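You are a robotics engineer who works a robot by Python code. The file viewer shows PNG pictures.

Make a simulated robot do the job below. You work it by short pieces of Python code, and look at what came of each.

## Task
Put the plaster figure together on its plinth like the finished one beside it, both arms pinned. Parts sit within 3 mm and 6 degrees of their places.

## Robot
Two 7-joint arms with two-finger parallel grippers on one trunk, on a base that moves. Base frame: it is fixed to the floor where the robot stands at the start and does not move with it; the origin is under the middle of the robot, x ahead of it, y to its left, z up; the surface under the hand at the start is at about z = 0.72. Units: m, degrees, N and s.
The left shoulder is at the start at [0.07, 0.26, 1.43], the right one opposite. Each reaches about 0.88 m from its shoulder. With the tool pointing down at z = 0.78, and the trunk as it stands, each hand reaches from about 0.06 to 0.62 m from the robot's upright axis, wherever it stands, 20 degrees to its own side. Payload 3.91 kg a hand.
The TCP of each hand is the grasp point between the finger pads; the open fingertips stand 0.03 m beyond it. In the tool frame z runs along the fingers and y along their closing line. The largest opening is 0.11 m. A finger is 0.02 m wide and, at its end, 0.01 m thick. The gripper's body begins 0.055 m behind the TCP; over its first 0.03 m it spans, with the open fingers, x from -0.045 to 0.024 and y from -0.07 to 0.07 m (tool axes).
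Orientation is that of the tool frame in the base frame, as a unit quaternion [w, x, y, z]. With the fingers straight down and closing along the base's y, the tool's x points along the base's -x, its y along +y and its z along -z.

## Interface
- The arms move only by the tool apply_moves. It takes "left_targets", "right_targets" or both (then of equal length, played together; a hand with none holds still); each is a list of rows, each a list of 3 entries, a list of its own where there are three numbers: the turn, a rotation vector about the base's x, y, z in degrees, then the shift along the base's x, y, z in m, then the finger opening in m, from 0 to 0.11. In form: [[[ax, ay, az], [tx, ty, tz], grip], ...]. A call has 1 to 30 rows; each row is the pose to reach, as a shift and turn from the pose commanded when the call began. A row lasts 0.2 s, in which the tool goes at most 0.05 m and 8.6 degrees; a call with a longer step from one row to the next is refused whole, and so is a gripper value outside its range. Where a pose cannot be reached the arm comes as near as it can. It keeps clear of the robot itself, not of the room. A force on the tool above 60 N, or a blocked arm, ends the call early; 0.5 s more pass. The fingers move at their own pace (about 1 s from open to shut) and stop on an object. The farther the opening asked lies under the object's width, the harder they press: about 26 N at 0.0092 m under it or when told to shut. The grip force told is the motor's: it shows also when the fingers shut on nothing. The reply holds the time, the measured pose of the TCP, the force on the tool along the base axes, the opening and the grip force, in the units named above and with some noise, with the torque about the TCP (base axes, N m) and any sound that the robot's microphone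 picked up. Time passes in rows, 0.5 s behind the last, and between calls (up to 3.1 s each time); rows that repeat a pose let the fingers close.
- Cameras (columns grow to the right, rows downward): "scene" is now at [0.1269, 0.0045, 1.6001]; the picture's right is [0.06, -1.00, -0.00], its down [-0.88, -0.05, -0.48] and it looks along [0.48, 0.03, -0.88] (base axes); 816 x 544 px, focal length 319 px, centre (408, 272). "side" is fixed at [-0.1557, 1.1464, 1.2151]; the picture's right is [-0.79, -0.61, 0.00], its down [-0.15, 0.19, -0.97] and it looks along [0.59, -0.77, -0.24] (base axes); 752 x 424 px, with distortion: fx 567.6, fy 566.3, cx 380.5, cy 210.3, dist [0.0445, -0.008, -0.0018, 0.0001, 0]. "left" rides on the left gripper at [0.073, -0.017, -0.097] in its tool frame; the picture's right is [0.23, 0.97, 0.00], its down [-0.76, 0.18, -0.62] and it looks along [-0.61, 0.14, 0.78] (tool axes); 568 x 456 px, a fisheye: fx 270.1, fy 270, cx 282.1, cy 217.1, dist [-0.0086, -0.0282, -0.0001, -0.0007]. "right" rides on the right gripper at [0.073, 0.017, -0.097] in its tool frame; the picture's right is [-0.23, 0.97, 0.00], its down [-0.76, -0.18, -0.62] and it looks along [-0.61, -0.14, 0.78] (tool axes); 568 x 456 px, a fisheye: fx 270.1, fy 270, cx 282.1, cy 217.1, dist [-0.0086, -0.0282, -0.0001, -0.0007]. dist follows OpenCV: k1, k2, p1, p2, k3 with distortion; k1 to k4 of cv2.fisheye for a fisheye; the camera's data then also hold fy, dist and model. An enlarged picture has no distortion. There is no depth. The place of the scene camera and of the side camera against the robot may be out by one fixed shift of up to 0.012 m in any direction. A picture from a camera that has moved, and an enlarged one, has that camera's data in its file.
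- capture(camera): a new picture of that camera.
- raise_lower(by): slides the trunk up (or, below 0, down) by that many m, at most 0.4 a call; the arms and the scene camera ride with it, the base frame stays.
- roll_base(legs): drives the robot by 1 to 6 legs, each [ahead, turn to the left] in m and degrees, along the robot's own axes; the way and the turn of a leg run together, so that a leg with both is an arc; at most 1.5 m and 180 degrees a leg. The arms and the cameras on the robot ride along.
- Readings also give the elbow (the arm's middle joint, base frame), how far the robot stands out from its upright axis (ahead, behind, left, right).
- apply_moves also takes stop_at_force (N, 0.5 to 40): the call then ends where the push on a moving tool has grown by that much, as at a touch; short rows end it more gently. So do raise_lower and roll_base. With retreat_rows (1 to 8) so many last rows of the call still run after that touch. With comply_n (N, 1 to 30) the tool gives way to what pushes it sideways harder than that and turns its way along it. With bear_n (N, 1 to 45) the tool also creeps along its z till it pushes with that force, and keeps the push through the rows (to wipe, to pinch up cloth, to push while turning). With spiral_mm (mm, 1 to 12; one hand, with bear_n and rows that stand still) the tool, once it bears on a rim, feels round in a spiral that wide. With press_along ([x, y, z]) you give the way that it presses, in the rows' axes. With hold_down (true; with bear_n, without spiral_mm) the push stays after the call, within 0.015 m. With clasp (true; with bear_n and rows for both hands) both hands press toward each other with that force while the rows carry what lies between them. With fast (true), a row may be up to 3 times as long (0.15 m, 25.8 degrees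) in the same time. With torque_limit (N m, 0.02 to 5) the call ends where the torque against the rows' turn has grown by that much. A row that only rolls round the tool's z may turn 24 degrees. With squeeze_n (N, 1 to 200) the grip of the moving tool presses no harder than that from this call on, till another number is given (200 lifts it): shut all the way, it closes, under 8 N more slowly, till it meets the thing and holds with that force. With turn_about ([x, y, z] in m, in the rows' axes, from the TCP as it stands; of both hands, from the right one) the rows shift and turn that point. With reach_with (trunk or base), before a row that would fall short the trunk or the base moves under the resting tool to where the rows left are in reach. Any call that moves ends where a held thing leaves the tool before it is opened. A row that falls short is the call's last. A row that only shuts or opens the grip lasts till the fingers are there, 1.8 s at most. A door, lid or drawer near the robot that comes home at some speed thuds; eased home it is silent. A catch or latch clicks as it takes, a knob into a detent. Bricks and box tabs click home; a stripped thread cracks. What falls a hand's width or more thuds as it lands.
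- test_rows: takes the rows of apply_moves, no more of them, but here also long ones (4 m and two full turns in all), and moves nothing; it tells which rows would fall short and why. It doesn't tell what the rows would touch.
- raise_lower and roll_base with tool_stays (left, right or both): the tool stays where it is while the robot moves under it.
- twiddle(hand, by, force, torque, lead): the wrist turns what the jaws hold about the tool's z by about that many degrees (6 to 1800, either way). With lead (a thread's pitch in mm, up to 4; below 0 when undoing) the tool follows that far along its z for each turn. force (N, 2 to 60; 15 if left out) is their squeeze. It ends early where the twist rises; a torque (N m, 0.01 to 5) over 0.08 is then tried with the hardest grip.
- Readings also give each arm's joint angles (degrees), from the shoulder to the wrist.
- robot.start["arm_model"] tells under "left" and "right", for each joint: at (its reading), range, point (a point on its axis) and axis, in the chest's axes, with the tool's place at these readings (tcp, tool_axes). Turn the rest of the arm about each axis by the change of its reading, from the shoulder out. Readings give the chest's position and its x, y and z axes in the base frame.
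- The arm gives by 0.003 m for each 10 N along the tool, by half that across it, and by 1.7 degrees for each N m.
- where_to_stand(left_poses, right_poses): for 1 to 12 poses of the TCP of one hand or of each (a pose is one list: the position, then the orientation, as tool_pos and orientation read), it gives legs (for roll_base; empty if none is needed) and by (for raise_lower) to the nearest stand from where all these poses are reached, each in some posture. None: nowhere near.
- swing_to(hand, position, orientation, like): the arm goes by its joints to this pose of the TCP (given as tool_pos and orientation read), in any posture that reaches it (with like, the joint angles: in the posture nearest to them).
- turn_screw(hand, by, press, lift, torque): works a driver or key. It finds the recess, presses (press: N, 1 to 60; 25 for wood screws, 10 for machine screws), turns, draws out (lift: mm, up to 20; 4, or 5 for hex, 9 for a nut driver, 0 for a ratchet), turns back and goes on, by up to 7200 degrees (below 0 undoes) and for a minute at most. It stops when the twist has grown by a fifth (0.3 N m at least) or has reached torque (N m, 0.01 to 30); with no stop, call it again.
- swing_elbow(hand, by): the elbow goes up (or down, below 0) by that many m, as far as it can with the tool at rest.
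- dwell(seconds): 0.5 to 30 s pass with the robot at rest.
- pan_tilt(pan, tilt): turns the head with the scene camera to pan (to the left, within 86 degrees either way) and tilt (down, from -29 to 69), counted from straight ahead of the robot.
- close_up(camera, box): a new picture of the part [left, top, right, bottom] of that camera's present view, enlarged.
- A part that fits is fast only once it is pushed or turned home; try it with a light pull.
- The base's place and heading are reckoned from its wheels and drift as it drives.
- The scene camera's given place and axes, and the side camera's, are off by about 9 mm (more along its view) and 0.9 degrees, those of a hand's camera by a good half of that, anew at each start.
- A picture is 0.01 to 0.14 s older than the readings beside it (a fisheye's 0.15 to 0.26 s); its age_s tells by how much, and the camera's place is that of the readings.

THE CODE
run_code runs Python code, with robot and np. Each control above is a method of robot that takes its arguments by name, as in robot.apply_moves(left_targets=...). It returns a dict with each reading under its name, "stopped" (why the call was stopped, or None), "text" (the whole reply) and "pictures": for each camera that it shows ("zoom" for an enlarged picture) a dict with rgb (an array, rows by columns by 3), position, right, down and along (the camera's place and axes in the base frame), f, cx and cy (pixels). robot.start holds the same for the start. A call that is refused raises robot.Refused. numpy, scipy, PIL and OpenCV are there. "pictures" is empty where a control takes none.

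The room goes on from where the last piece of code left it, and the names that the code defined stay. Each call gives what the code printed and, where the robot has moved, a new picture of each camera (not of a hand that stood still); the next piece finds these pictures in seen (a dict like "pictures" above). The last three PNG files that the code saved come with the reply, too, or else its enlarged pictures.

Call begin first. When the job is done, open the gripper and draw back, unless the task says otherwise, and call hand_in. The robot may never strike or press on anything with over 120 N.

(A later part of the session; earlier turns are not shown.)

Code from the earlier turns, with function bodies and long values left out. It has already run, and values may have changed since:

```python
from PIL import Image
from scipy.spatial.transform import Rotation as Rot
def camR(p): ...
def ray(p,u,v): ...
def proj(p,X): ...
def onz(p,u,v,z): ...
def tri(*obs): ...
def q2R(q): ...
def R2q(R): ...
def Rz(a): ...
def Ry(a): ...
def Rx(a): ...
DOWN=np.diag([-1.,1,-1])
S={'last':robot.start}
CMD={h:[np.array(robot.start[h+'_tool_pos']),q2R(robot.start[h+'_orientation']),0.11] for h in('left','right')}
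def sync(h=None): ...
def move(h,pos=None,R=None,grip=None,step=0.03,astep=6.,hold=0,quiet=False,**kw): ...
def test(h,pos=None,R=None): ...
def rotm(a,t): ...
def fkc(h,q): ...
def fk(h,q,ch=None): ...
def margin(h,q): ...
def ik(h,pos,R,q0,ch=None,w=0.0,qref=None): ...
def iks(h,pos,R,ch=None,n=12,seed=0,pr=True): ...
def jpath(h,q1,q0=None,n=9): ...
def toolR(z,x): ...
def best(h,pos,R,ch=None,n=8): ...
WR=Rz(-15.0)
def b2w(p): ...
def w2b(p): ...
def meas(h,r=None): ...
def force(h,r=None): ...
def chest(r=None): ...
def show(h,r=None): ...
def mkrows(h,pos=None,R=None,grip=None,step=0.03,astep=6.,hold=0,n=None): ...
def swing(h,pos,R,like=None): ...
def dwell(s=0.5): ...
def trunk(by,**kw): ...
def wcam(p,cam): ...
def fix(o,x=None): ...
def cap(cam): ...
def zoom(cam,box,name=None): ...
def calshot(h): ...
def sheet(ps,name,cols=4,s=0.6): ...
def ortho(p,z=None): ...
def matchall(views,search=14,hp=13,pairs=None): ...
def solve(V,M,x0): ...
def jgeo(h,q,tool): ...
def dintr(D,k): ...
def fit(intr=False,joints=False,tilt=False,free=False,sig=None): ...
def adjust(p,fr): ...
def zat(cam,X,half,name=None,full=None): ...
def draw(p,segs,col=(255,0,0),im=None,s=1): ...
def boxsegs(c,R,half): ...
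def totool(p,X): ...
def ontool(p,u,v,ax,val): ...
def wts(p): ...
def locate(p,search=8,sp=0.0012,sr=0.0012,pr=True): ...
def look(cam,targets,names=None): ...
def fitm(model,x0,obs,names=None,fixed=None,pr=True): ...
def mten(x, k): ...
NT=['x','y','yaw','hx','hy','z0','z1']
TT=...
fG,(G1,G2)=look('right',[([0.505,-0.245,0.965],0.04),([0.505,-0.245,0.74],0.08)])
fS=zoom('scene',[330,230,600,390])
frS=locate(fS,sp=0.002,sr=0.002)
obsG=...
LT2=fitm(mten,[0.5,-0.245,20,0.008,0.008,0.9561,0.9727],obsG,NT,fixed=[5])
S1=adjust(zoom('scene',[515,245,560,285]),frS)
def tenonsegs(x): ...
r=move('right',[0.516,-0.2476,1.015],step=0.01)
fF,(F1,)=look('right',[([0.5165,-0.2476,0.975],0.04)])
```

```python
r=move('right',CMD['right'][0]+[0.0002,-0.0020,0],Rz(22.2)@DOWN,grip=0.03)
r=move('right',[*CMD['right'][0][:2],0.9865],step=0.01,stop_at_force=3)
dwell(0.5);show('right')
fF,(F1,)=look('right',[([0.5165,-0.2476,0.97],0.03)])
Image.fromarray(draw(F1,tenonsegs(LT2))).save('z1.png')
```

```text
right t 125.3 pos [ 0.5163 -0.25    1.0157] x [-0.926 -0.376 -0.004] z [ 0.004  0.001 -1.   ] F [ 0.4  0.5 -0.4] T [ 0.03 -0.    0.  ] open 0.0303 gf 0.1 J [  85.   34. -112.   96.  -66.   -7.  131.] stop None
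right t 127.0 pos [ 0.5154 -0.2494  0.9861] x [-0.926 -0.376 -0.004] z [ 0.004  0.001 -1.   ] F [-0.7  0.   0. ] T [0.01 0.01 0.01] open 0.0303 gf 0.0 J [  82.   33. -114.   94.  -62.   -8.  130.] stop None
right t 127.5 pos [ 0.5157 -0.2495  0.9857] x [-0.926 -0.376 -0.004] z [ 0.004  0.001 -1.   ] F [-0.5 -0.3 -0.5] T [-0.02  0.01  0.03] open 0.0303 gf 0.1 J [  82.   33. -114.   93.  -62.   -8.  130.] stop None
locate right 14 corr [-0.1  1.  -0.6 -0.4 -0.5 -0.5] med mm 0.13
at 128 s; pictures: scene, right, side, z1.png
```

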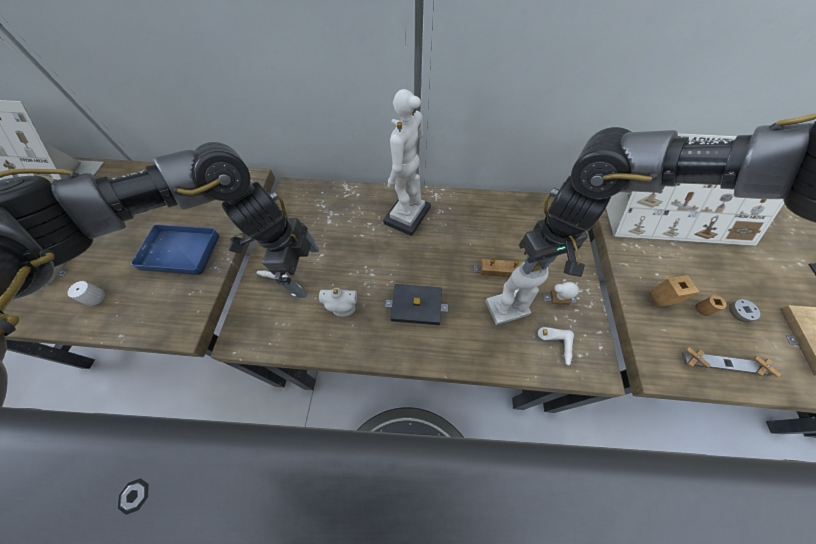

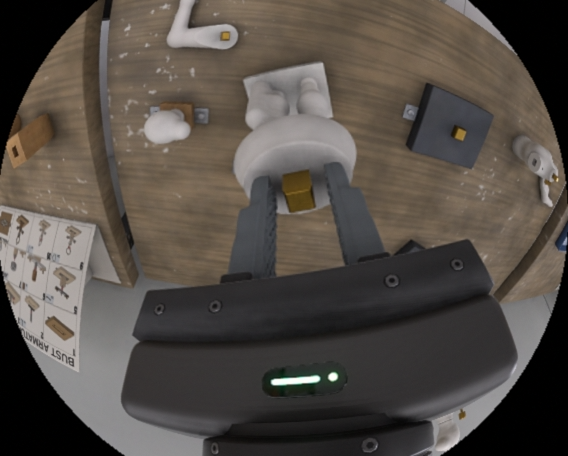

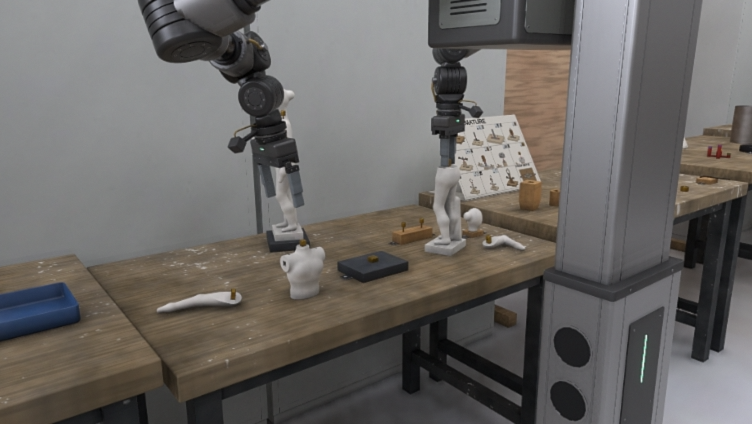

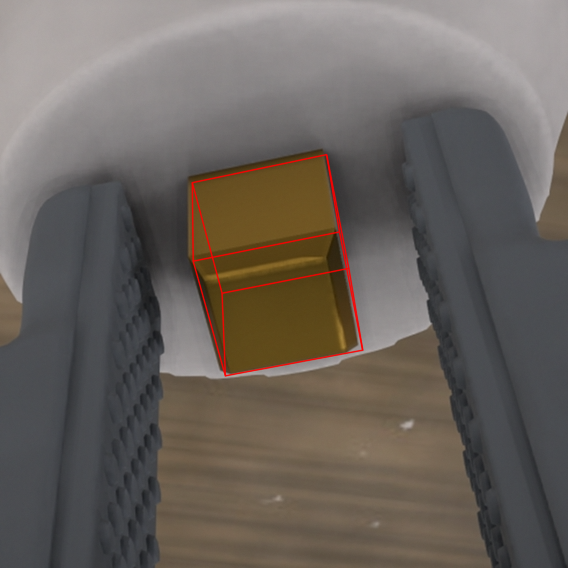

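```python
r=move('right',CMD['right'][0]+[0,0,-0.001],stop_at_force=3)
r=move('right',grip=0.02)
r=move('right',grip=0.0,hold=3)
pG=meas('right')
r=move('right',CMD['right'][0]+[0,0,0.015],step=0.004,hold=3)
dwell(1.0);show('right')
fF,(F1,F2)=look('right',[(meas('right')[0]+[0,0,-0.015],0.03),([0.5165,-0.2476,0.755],0.08)])
sheet([F1,F2],'s.png',cols=2,s=1)
```

```text
right t 127.9 pos [ 0.5158 -0.2495  0.9857] x [-0.926 -0.376 -0.004] z [ 0.004  0.001 -1.   ] F [-0.  -0.2  0.1] T [-0.01 -0.03 -0.01] open 0.0303 gf 0.0 J [  82.   33. -114.   93.  -62.   -8.  130.] stop None
right t 128.5 pos [ 0.5158 -0.2487  0.9853] x [-0.926 -0.376 -0.004] z [ 0.004  0.001 -1.   ] F [-0.2 -0.3  0. ] T [-0.01 -0.04  0.  ] open 0.0197 gf 0.1 J [  82.   33. -114.   93.  -62.   -8.  129.] stop None
right t 129.7 pos [ 0.5156 -0.2496  0.985 ] x [-0.926 -0.376 -0.004] z [ 0.003  0.003 -1.   ] F [ 0.1 -1.9  1.8] T [0.05 0.01 0.03] open 0.0159 gf 26.0 J [  82.   33. -114.   93.  -62.   -8.  129.] stop None
right t 131.2 pos [ 0.5176 -0.2492  0.9998] x [-0.926 -0.376 -0.004] z [ 0.003  0.003 -1.   ] F [-0.2  0.7 -8.4] T [0.02 0.03 0.02] open 0.0159 gf 26.0 J [  84.   33. -113.   95.  -64.   -7.  130.] stop None
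right t 132.2 pos [ 0.5178 -0.2491  0.9998] x [-0.926 -0.376 -0.004] z [ 0.003  0.003 -1.   ] F [-0.1  0.4 -8. ] T [ 0.02 -0.    0.03] open 0.0159 gf 25.5 J [  84.   33. -113.   95.  -64.   -7.  130.] stop None
locate right 12 corr [ 0.2  1.   0.2 -0.4  0.5 -1.1] med mm 0.13
at 132 s; pictures: scene, right, side, s.png
```

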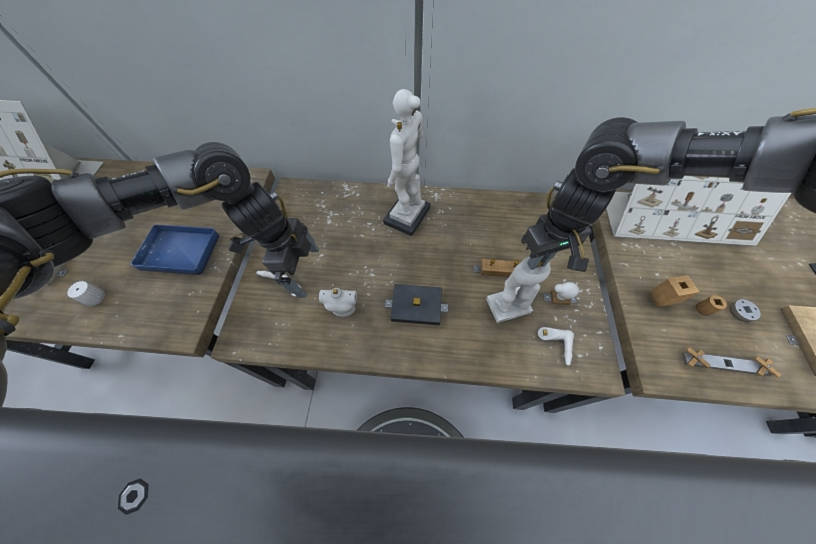

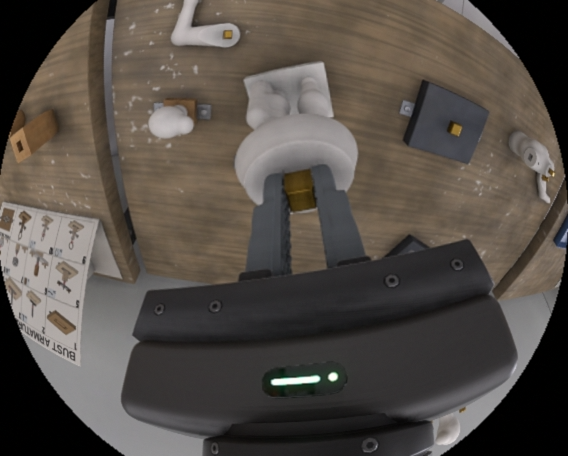

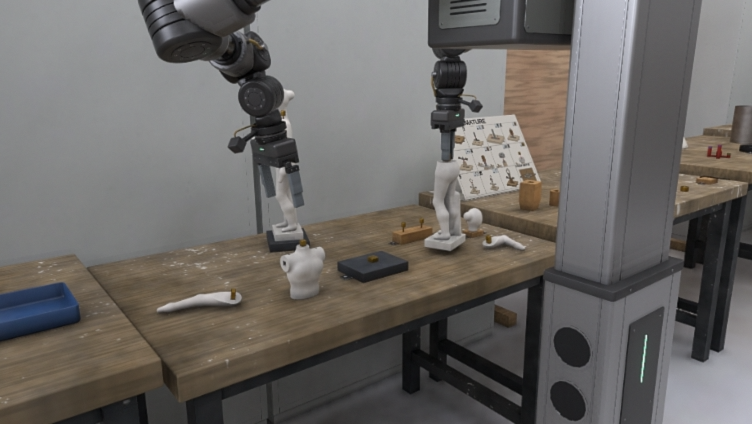

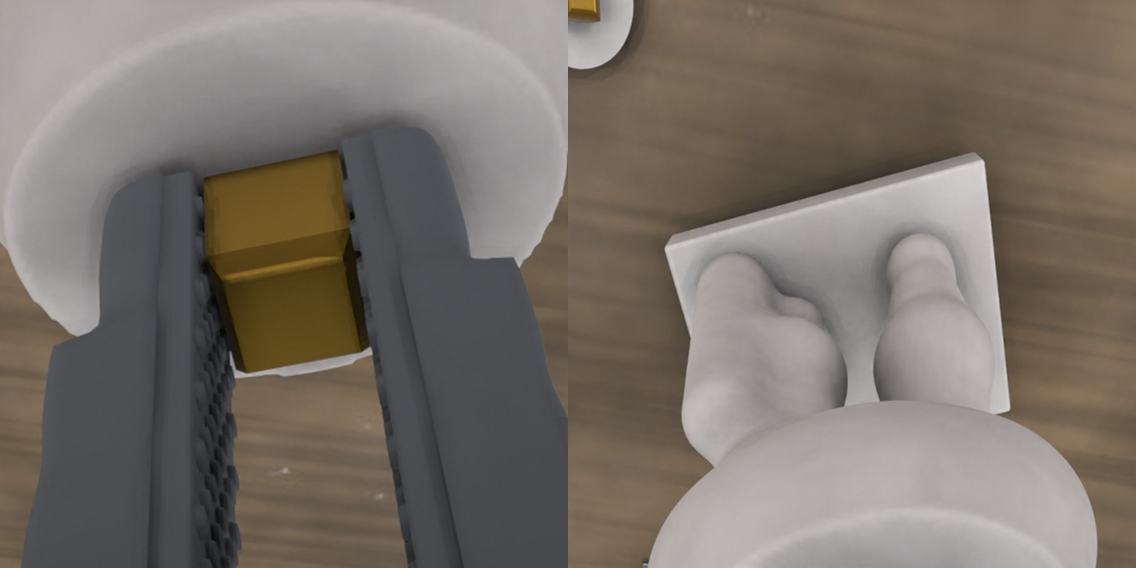

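```python
def smooth(h,pos=None,R=None,v=0.015,w=4.,hold=1,**kw):
    "eased move, at most v m and w degrees a row"
    p0,R0,g=[np.copy(a) for a in CMD[h]];g=float(g)
    pos=p0 if pos is None else np.array(pos,float);R=R0 if R is None else R
    rv=Rot.from_matrix(R@R0.T).as_rotvec(degrees=True);d=pos-p0
    n=int(max(3,np.ceil(1.5*max(np.linalg.norm(d)/v,np.linalg.norm(rv)/w))))
    k=int(np.ceil(n/(30-hold)))
    for j in range(k):
        m=int(np.ceil(n/k));s=np.arange(1,m+1)/m;s=3*s**2-2*s**3
        rows=[[(WR@rv*a/k).tolist(),(WR@d*a/k).tolist(),g] for a in s];rows+=[rows[-1]]*hold
        r=robot.apply_moves(**{h+'_targets':rows},**kw);S['last']=r
        CMD[h]=[p0+d*(j+1)/k,Rot.from_rotvec(rv*(j+1)/k,degrees=True).as_matrix()@R0,g]
        if r['stopped']: sync(h);print('  !! stopped',r['stopped']);break
    pm,Rm=meas(h);err=np.linalg.norm(pm-CMD[h][0])
    if err>0.004: print('  !! err',err)
    show(h);return r
r=smooth('right',[0.516,-0.2476,1.06],v=0.012)
test('right',[0.4994,-0.12,1.06],Rz(100)@DOWN)
r=smooth('right',[0.4994,-0.12,1.06],Rz(100)@DOWN,w=5)
test('right',[0.4994,0.013,1.06],Rz(180.1)@DOWN)
r=smooth('right',[0.4994,0.013,1.06],Rz(180.1)@DOWN,w=5)
```

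```text
right t 134.4 pos [ 0.517  -0.2488  1.0598] x [-0.926 -0.376 -0.004] z [ 0.003  0.003 -1.   ] F [-1.2 -0.4 -7.5] T [ 0.02 -0.   -0.01] open 0.0159 gf 26.2 J [  90.   35. -110.  101.  -70.   -4.  134.] stop None
every row is in reach
right t 139.6 pos [ 0.4995 -0.1195  1.0596] x [ 0.175 -0.985 -0.001] z [ 0.001  0.002 -1.   ] F [-0.4 -0.2 -8.2] T [-0.02  0.    0.01] open 0.0159 gf 26.3 J [  91.   17. -115.   99.  -65.   -3.   73.] stop None
every row is in reach
right t 145.5 pos [0.4992 0.0131 1.0606] x [ 1.     0.005 -0.   ] z [-0.     0.002 -1.   ] F [-0.3  0.5 -8. ] T [-0.03 -0.01  0.  ] open 0.0159 gf 26.3 J [  95.   -5. -123.   85.  -57.    8.    3.] stop None
at 145 s; pictures: scene, right, side
```

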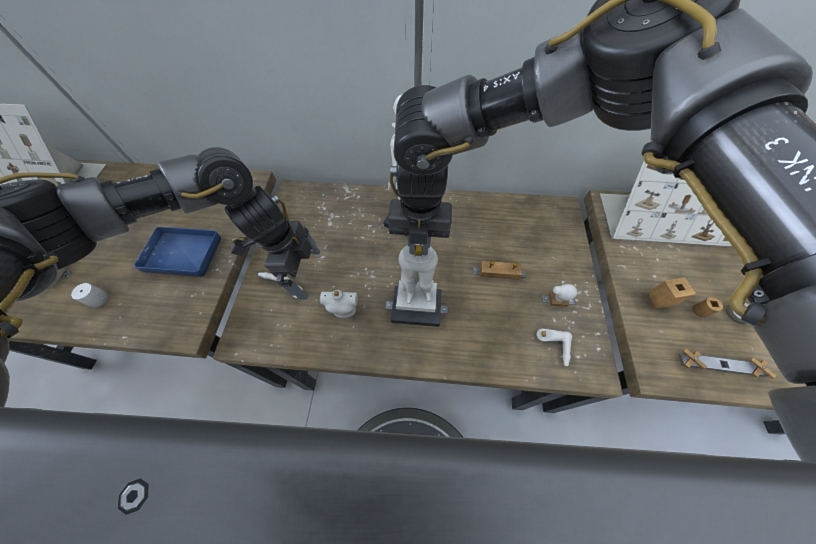

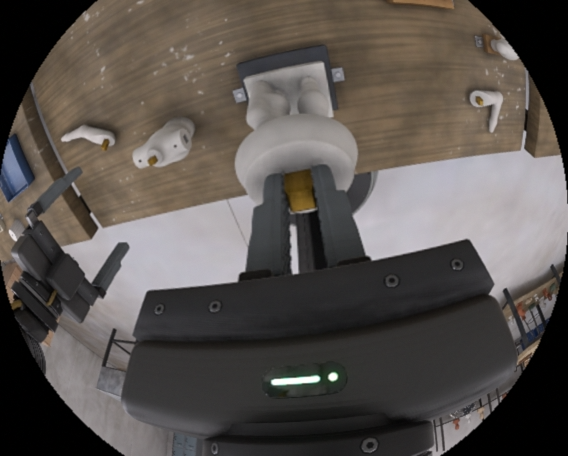

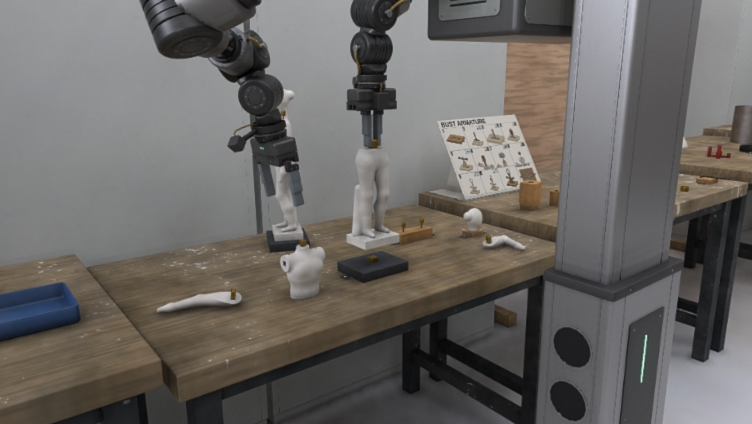

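```python
r=smooth('right',[0.4994,0.013,1.030],v=0.008)
r=move('left',[0.46,0.21,0.93],Rz(-85)@Ry(-20)@DOWN,astep=8)
dwell(1.0);show('right')
fH,(H1,)=look('left',[([0.4994,0.013,0.765],0.085)])
def scenelook(boxes,big=[250,200,600,400]):
    fS=zoom('scene',big);fr=locate(fS,sp=0.002,sr=0.002)
    return [adjust(zoom('scene',b),fr) for b in boxes]
S2,=scenelook([[380,270,452,332]])
Image.fromarray(H1['rgb']).save('z1.png');Image.fromarray(S2['rgb']).save('z2.png')
```

```text
right t 146.9 pos [0.4991 0.0132 1.0296] x [ 1.     0.005 -0.   ] z [-0.     0.002 -1.   ] F [ 0.4  0.6 -8. ] T [-0.02  0.    0.04] open 0.0159 gf 26.4 J [  92.   -6. -125.   82.  -55.    6.    1.] stop None
left t 148.6 pos [0.4597 0.2104 0.9323] x [-0.085  0.937 -0.338] z [ 0.024 -0.337 -0.941] F [ 0.2 -0.7 -0.7] T [0. 0. 0.] open 0.11 gf 0.1 J [ 52.  38. -80.  92. -60. -16.  45.] stop None
right t 149.6 pos [0.4993 0.0131 1.0299] x [ 1.     0.005 -0.   ] z [-0.     0.002 -1.   ] F [ 0.1  0.  -8.1] T [-0.01  0.02 -0.03] open 0.0159 gf 26.0 J [  92.   -6. -125.   82.  -55.    6.    1.] stop None
locate left 37 corr [-0.7 -0.8  0.1 -0.1 -0.7 -0.2] med mm 0.05
locate scene 81 corr [-0.1  0.4 -0.1 -0.3 -0.3 -0.1] med mm 0.09
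at 150 s; pictures: scene, right, left, side, z1.png, z2.png
```

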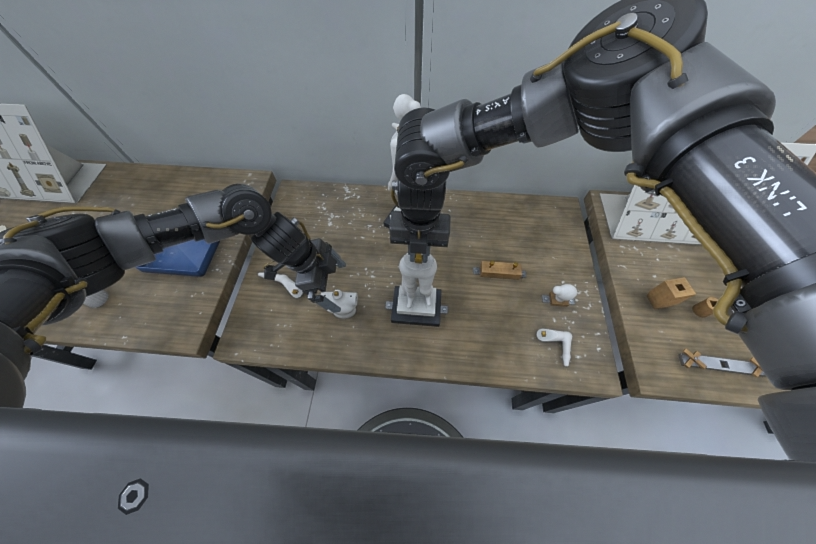

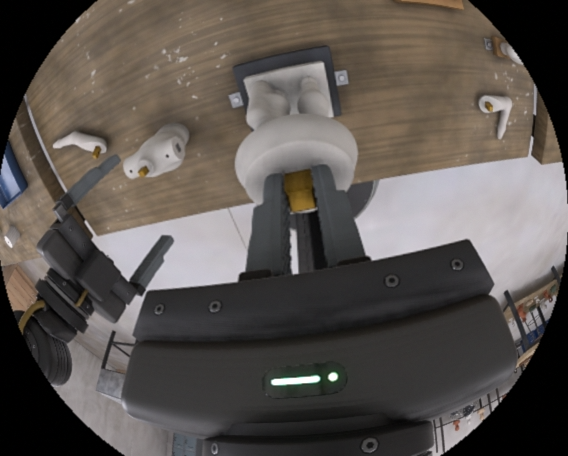

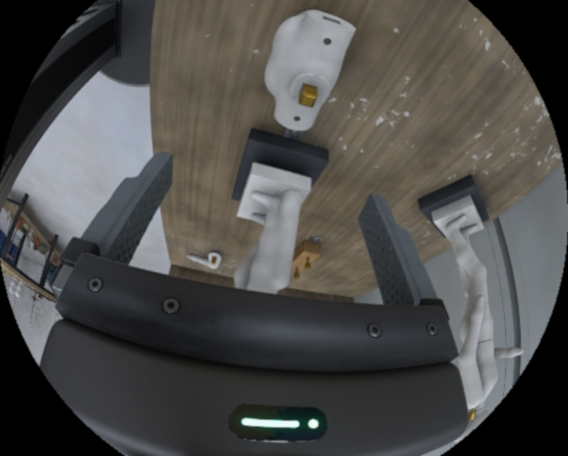

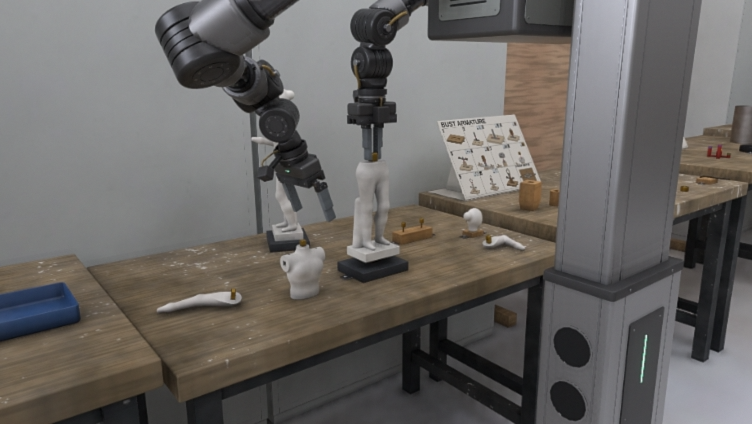

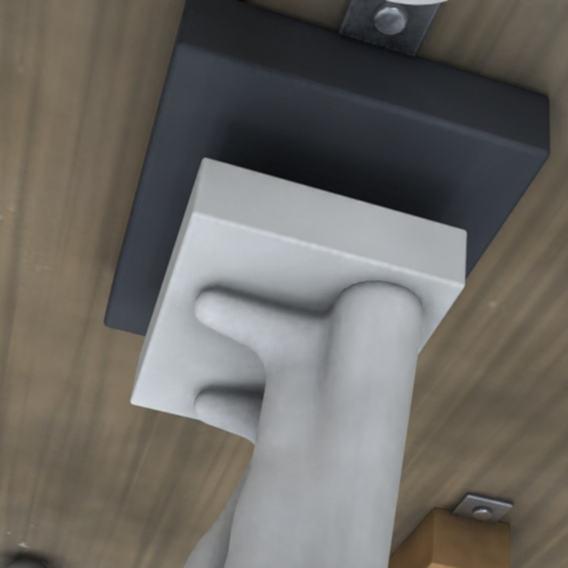

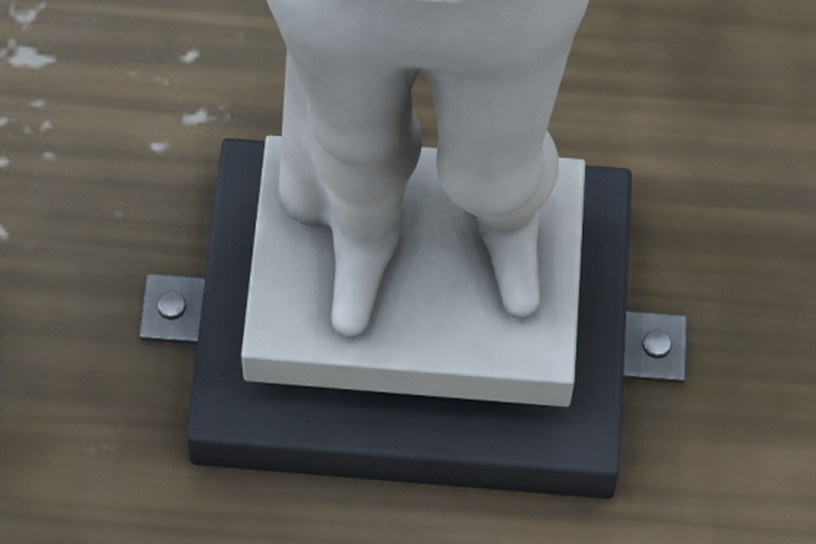

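```python
b=fitm(mten,[0.5,0.014,0,0.038,0.051,0.767,0.787],[(S2,(1,1,1),266,136),(S2,(1,-1,1),585,159),(S2,(-1,-1,1),574,383),(S2,(-1,1,1),241,357),(S2,(-1,1,0),244,380),(S2,(-1,-1,0),570,406),
 (H1,(-1,1,0),203,157),(H1,(1,1,0),467,231),(H1,(1,1,1),465,285),(H1,(-1,1,1),194,211),(H1,(-1,-1,1),131,403)],NT)
pb=fitm(mten,[0.5,0.014,0,0.054,0.069,0.723,0.748],[(S2,(1,1,1),222,138),(S2,(1,-1,1),632,169),(S2,(-1,-1,1),618,473),(S2,(-1,1,1),187,438),(S2,(-1,1,0),191,464),(S2,(-1,-1,0),614,498),
 (H1,(1,1,0),548,96),(H1,(1,1,1),550,153),(H1,(-1,1,1),176,42),(H1,(-1,-1,1),104,325)],NT)
print((b-pb)[:3])
```

```text
{'x': 0.4993, 'y': 0.0128, 'yaw': -0.0418, 'hx': 0.0388, 'hy': 0.0518, 'z0': 0.7662, 'z1': 0.7856} res mm [1.15 0.66 0.49 0.84 0.76 0.54 0.49 0.87 0.92 0.79 1.35]
{'x': 0.5012, 'y': 0.013, 'yaw': 0.0936, 'hx': 0.0545, 'hy': 0.0696, 'z0': 0.7226, 'z1': 0.7457} res mm [0.81 0.8  0.47 0.23 0.52 0.36 0.64 0.88 0.15 1.12]
[-0.0019 -0.0002 -0.1355]
at 150 s; pictures: none, as the robot has not moved
```

```python
oB={'S':[(S2,(1,1,1),266,136),(S2,(1,-1,1),585,159),(S2,(-1,-1,1),574,383),(S2,(-1,1,1),241,357),(S2,(-1,1,0),244,380),(S2,(-1,-1,0),570,406)],'H':[(H1,(-1,1,0),203,157),(H1,(1,1,0),467,231),(H1,(1,1,1),465,285),(H1,(-1,1,1),194,211),(H1,(-1,-1,1),131,403)]}
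oP={'S':[(S2,(1,1,1),222,138),(S2,(1,-1,1),632,169),(S2,(-1,-1,1),618,473),(S2,(-1,1,1),187,438),(S2,(-1,1,0),191,464),(S2,(-1,-1,0),614,498)],'H':[(H1,(1,1,0),548,96),(H1,(1,1,1),550,153),(H1,(-1,1,1),176,42),(H1,(-1,-1,1),104,325)]}
for k in 'SH':
    b1=fitm(mten,[0.5,0.014,0,0.038,0.051,0.7665,0.787],oB[k],NT,fixed=[5]);p1=fitm(mten,[0.5,0.014,0,0.054,0.069,0.722,0.748],oP[k],NT,fixed=[5]);print(k,(b1-p1)[:3])
```

```text
{'x': 0.4984, 'y': 0.0129, 'yaw': 0.174, 'hx': 0.0387, 'hy': 0.0518, 'z0': 0.7665, 'z1': 0.7858} res mm [0.09 0.09 0.02 0.09 0.12 0.07]
{'x': 0.5007, 'y': 0.013, 'yaw': 0.1277, 'hx': 0.0542, 'hy': 0.0695, 'z0': 0.722, 'z1': 0.7458} res mm [0.29 0.15 0.35 0.16 0.12 0.2 ]
S [-0.0022 -0.0002  0.0463]
{'x': 0.5002, 'y': 0.0125, 'yaw': 0.1128, 'hx': 0.0388, 'hy': 0.052, 'z0': 0.7665, 'z1': 0.786} res mm [0.29 0.16 0.25 0.27 0.2 ]
{'x': 0.5022, 'y': 0.0114, 'yaw': 0.3108, 'hx': 0.0549, 'hy': 0.0702, 'z0': 0.722, 'z1': 0.7448} res mm [0.19 0.25 0.27 0.13]
H [-0.002   0.0011 -0.198 ]
at 150 s; pictures: none, as the robot has not moved
```

```python
r=move('right',CMD['right'][0]+[0.0021,0.0002,0],hold=2)
r=move('right',CMD['right'][0]+[0,0,-0.010],step=0.002,stop_at_force=3)
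if not r['stopped']:
    r=move('right',CMD['right'][0]+[0,0,-0.014],step=0.002,stop_at_force=5)
dwell(0.6);show('right');print(r['text'])
```

```text
right t 150.3 pos [0.5008 0.0125 1.0307] x [ 1.     0.005 -0.   ] z [-0.     0.002 -1.   ] F [ 0.1  0.9 -8.6] T [ 0.   -0.01  0.01] open 0.0159 gf 25.9 J [  92.   -6. -125.   82.  -55.    6.    1.] stop None
right t 151.8 pos [0.5019 0.0139 1.0197] x [ 1.     0.005 -0.   ] z [-0.     0.002 -1.   ] F [ 0.3 -0.3 -8.4] T [-0.02 -0.01  0.03] open 0.0159 gf 26.2 J [  90.   -6. -125.   80.  -55.    6.    0.] stop None
  !! stopped stopped in row 7 (right hand): the force on the tool changed by as much as was asked; the commanded pose now lies on the row's line, as far along as the tool got err 0.0058 0.23
right t 153.8 pos [0.5025 0.0133 1.0117] x [1.    0.005 0.002] z [ 0.002  0.    -1.   ] F [-0.6  0.7 -7.9] T [-0.04 -0.06  0.01] open 0.0159 gf 26.0 J [  89.   -7. -126.   80.  -55.    5.   -0.] stop stopped in row 7 (right hand): the force on the tool changed by as much as was asked; the commanded pose now lies on the row's line, as far along as the tool got
right t 154.3 pos [0.5011 0.013  1.0129] x [1.    0.005 0.002] z [ 0.002  0.002 -1.   ] F [ 1.4  0.7 -7.8] T [ 0.02 -0.14  0.  ] open 0.0159 gf 26.0 J [  90.   -7. -126.   80.  -55.    5.   -0.] stop None
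time: 153.8
left_tool_pos: [0.6854, 0.3052, 0.9323]
left_orientation: [0.108, 0.754, 0.634, -0.133]
left_wrist_force: [0.2, 0.4, 0.1]
left_ft_torque: [0.0, 0.0, 0.01]
left_opening: 0.11
left_grasp_force: 0.0
left_joint angles: [52.1, 37.5, -80.1, 91.8, -59.7, -16.1, 44.9]
left_elbow: [0.6128, 0.6008, 1.2401]
right_tool_pos: [0.6753, 0.104, 1.0117]
right_orientation: [0.0, 0.992, -0.128, 0.001]
right_wrist_force: [-0.4, 0.8, -7.9]
right_ft_torque: [-0.05, -0.05, 0.01]
right_opening: 0.0159
right_grasp_force: 26.0
right_joint angles: [89.4, -6.7, -125.8, 79.6, -54.6, 5.3, -0.2]
right_elbow: [0.5736, -0.0665, 1.4087]
right joints allow a turn about the tool's z of: [190.0, -180.0]
trunk travel left (down, up): [-0.943, -0.003]
robot x, y, heading: [0.1865, 0.2212, -13.3]
stands out: [0.601, 0.284, 0.542, 0.323]
chest position: [0.1886, 0.2221, 1.4324]
chest axes: [[0.9733, -0.2295, -0.0012], [0.2295, 0.9733, -0.0001], [0.0011, -0.0002, 1.0]]
head pan, tilt: [3.5, 61.5]
stops so far: 1
stopped in row 7 (right hand): the force on the tool changed by as much as was asked; the commanded pose now lies on the row's line, as far along as the tool got
at 154 s; pictures: scene, right, side
```

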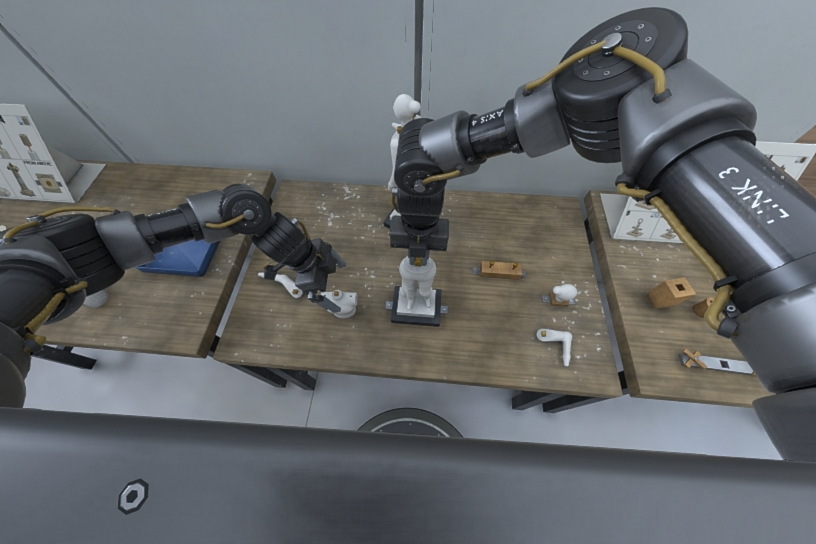

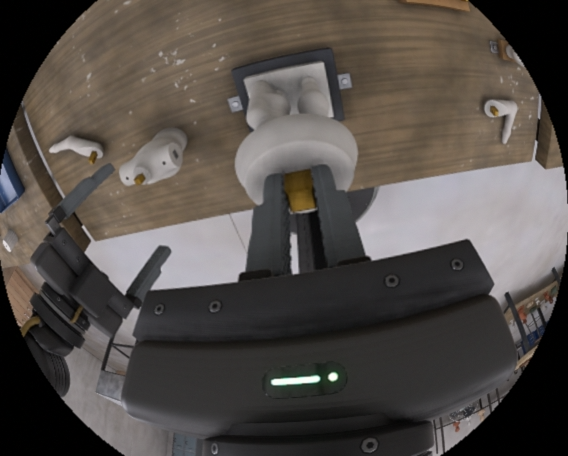

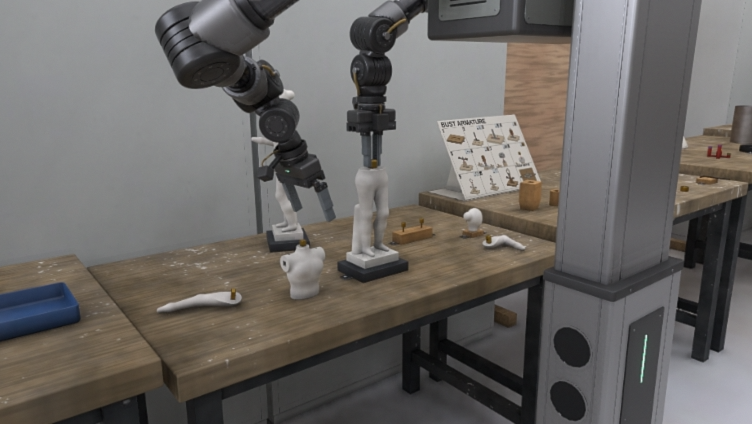

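```python
sync('right')
for i in range(6):
    r=move('right',CMD['right'][0]+[0,0,-0.0015],hold=2,quiet=True);p,_=meas('right');F,T=force('right');print(p,F,T,CMD['right'][0])
    if F[2]>4:break
dwell(0.6);show('right')
fH,(H1,)=look('left',[([0.4994,0.013,0.755],0.085)])
zs=zoom('side',[325,225,425,290]);Image.fromarray(zs['rgb']).save('z2.png')
Image.fromarray(H1['rgb']).save('z1.png')
```

```text
[0.5012 0.0132 1.0106] [ 0.483   0.1294 -6.1   ] [-0.0083 -0.085  -0.03  ] [0.5011 0.013  1.0114]
[0.5013 0.0134 1.0105] [ 0.1465  1.3851 -6.4   ] [-0.0386 -0.0104  0.01  ] [0.5011 0.013  1.0099]
[0.5011 0.0135 1.0105] [ 1.0366  0.3813 -2.6   ] [-0.0747 -0.0304  0.04  ] [0.5011 0.013  1.0084]
[0.5015 0.0134 1.0104] [2.0146 1.368  4.    ] [-0.0999  0.025  -0.03  ] [0.5011 0.013  1.0069]
  !! stopped None err 0.0051 0.26
[0.5014 0.0133 1.0105] [2.6131 1.839  5.1   ] [-0.0992 -0.0162 -0.04  ] [0.5011 0.013  1.0054]
right t 158.4 pos [0.5014 0.0133 1.0105] x [1.    0.003 0.002] z [ 0.002 -0.002 -1.   ] F [1.3 2.  5.6] T [-0.09  0.03 -0.04] open 0.0159 gf 25.4 J [  89.   -7. -126.   79.  -55.    5.   -0.] stop None
locate left 36 corr [ 0.1  0.6 -0.8  0.3  0.7 -1.6] med mm 0.08
at 158 s; pictures: scene, side, z2.png, z1.png
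```

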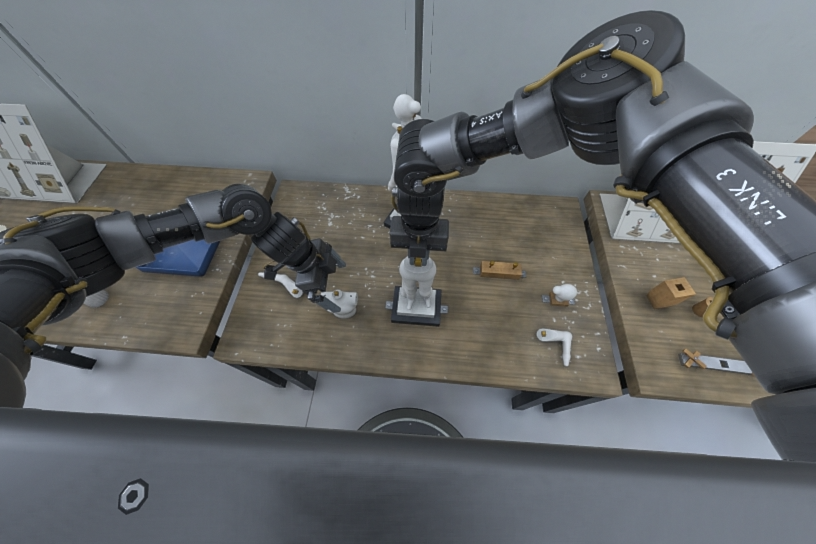

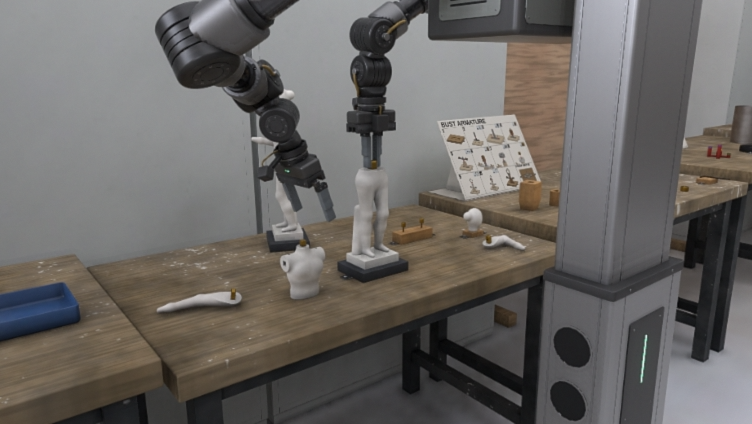

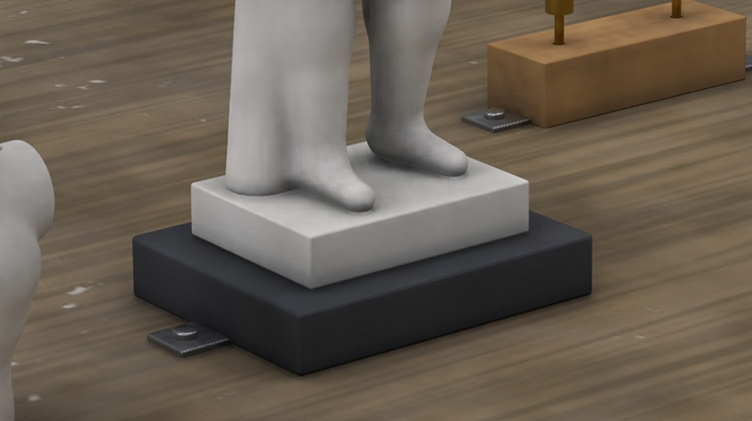

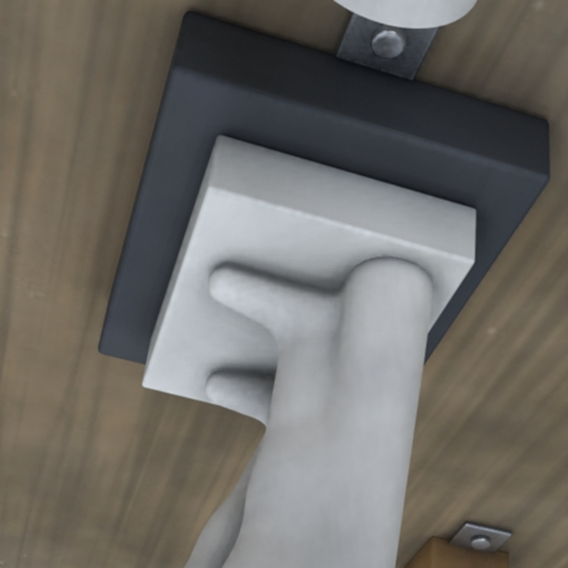

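```python
r=move('right',[0.5012,0.0132,1.0085],hold=2)
r=move('right',grip=0.04,hold=2)
r=move('right',[0.5012,0.0132,1.06],step=0.015);dwell(0.7)
WT=np.array([0.501,0.013,0.99])
fI,(I1,)=look('right',[(WT,0.04)])
r=move('right',[0.5012,-0.01,1.07],Rz(100)@Ry(-10)@DOWN,grip=0.11,astep=8);dwell(0.7)
fJ,(J1,)=look('right',[(WT,0.04)])
sheet([I1,J1],'s.png',cols=2,s=1)
```

```text
right t 159.1 pos [0.5022 0.0133 1.0115] x [ 1.     0.005 -0.   ] z [-0.     0.002 -1.   ] F [ 1.3  1.5 -1.8] T [-0.03 -0.05  0.  ] open 0.0159 gf 25.6 J [  89.   -7. -126.   79.  -55.    5.   -0.] stop None
  !! stopped None err 0.0072 0.11
right t 161.6 pos [0.5024 0.013  1.0156] x [ 1.     0.005 -0.   ] z [-0.     0.002 -1.   ] F [-0.1  0.9  0.2] T [-0.06  0.02  0.01] open 0.0396 gf 0.1 J [  90.   -7. -125.   80.  -55.    6.   -0.] stop None
right t 163.4 pos [0.5008 0.0132 1.0608] x [ 1.     0.005 -0.002] z [-0.002  0.002 -1.   ] F [-0.1 -0.2 -0.4] T [0.01 0.   0.  ] open 0.0396 gf 0.0 J [  94.   -5. -122.   84.  -58.    8.    2.] stop None
locate right 31 corr [ 1.1 -0.4  0.1 -0.4 -0.9 -0.6] med mm 0.1
right t 166.9 pos [ 0.5025 -0.0107  1.0701] x [ 0.17  -0.97  -0.175] z [-0.029  0.172 -0.985] F [-0.6  0.3  0.1] T [ 0.01 -0.06  0.01] open 0.1097 gf 0.0 J [  87.    9. -106.   90.  -64.   -0.   73.] stop None
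locate right 26 corr [ 1.1 -0.2 -0.4  0.5  0.3  0.4] med mm 0.11
at 168 s; pictures: scene, right, side, s.png
```

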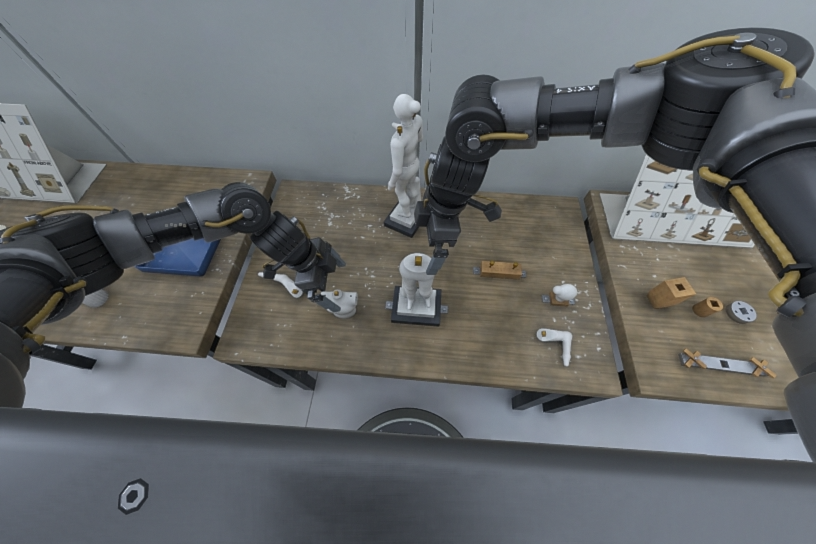

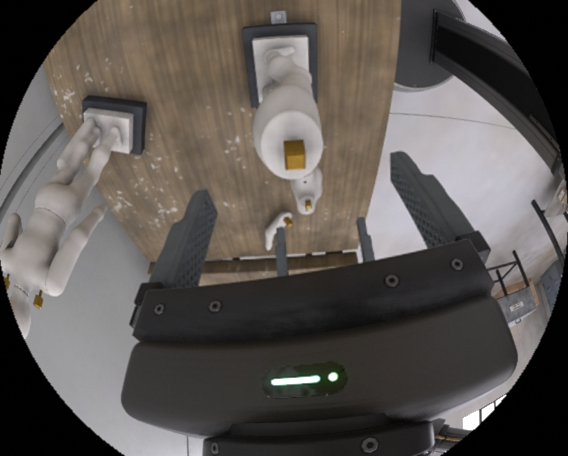

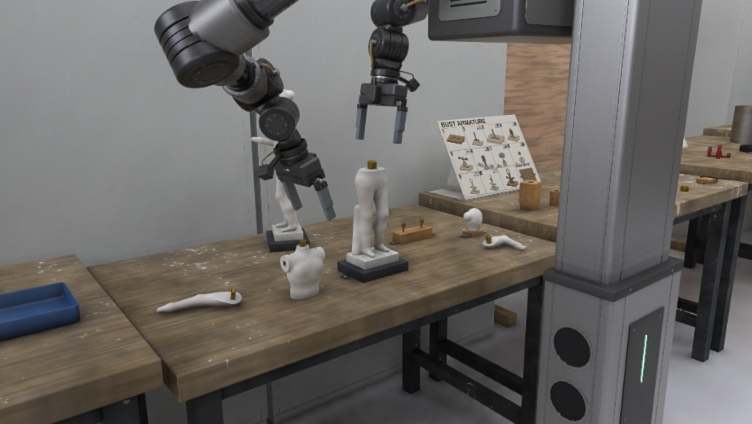

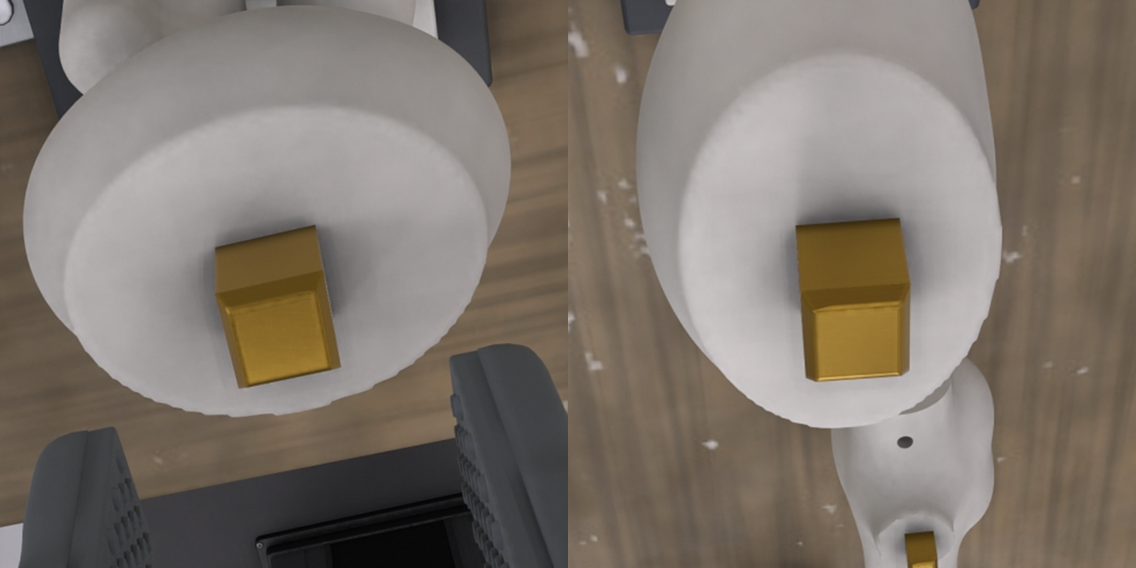

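```python
WTf=fitm(mten,[0.5,0.013,0,0.008,0.008,0.98,0.997],[(I1,(1,1,0),216,247),(I1,(1,-1,0),316,225),(I1,(1,1,1),217,294),(I1,(1,-1,1),324,270),(I1,(-1,-1,1),340,367),(I1,(-1,1,1),239,388),
 (J1,(1,-1,0),228,226),(J1,(-1,-1,0),332,218),(J1,(1,-1,1),233,291),(J1,(-1,-1,1),342,283),(J1,(-1,1,1),341,371),(J1,(1,1,1),239,377)],NT)
r=move('right',[0.5,-0.18,1.07],None)
Rside=toolR([0,1,-0.15],[0,0,1]);print(best('right',[0.5,-0.15,0.98],Rside));test('right',[0.5,-0.15,0.98],Rside)
r=move('right',[0.5,-0.15,0.98],Rside,astep=8)
r=move('left',[0.472,0.224,0.93],Rz(-87)@DOWN,grip=0.04,astep=8)
r=move('left',[0.472,0.224,0.895],step=0.01);dwell(1.0)
fK,(K1,)=look('left',[([0.472,0.224,0.845],0.03)])
Image.fromarray(draw(K1,tenonsegs(TT))).save('z1.png');show('left')
```

```text
{'x': 0.5003, 'y': 0.0128, 'yaw': -0.4505, 'hx': 0.0079, 'hy': 0.0078, 'z0': 0.9805, 'z1': 0.9972} res mm [0.28 0.36 0.22 0.42 0.37 0.27 0.36 0.24 0.31 0.11 0.36 0.53]
right t 169.3 pos [ 0.5006 -0.1804  1.0717] x [ 0.17  -0.969 -0.178] z [-0.027  0.176 -0.984] F [ 0.1 -0.3 -0.4] T [ 0.01 -0.02 -0.01] open 0.1097 gf 0.0 J [  88.   33. -108.  103.  -63.   -1.   61.] stop None
(43, [51.0, 39.0, -104.0, 68.0, 11.0, 53.0, -128.0])
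every row is in reach
right t 174.2 pos [ 0.5002 -0.15    0.9792] x [0.004 0.146 0.989] z [-0.002  0.989 -0.146] F [-0.5 -0.4 -0.9] T [ 0.03 -0.    0.01] open 0.1097 gf 0.0 J [  55.   36. -120.   66.   33.   51. -114.] stop None
  !! stopped None err 0.0041 0.13
left t 175.3 pos [0.4706 0.2251 0.9337] x [-0.054  0.999  0.001] z [-0.002  0.001 -1.   ] F [-0.8  0.2  0.4] T [-0.    0.01  0.02] open 0.0405 gf 0.0 J [ 61.  28. -90.  87. -74. -24.  57.] stop None
left t 176.6 pos [0.4712 0.223  0.8986] x [-0.054  0.999  0.   ] z [ 0.  0. -1.] F [-0.3 -0.2  0.2] T [-0.01 -0.02 -0.03] open 0.0405 gf 0.0 J [ 58.  26. -92.  81. -69. -25.  52.] stop None
locate left 49 corr [-0.1 -0.5 -0.3 -1.2 -0.3 -0.7] med mm 0.07
left t 177.6 pos [0.471  0.2234 0.8987] x [-0.054  0.999  0.001] z [-0.002  0.001 -1.   ] F [ 0.9 -0.2  0.4] T [0.01 0.01 0.02] open 0.0405 gf 0.1 J [ 58.  26. -92.  81. -69. -25.  52.] stop None
at 178 s; pictures: scene, right, left, side, z1.png
```

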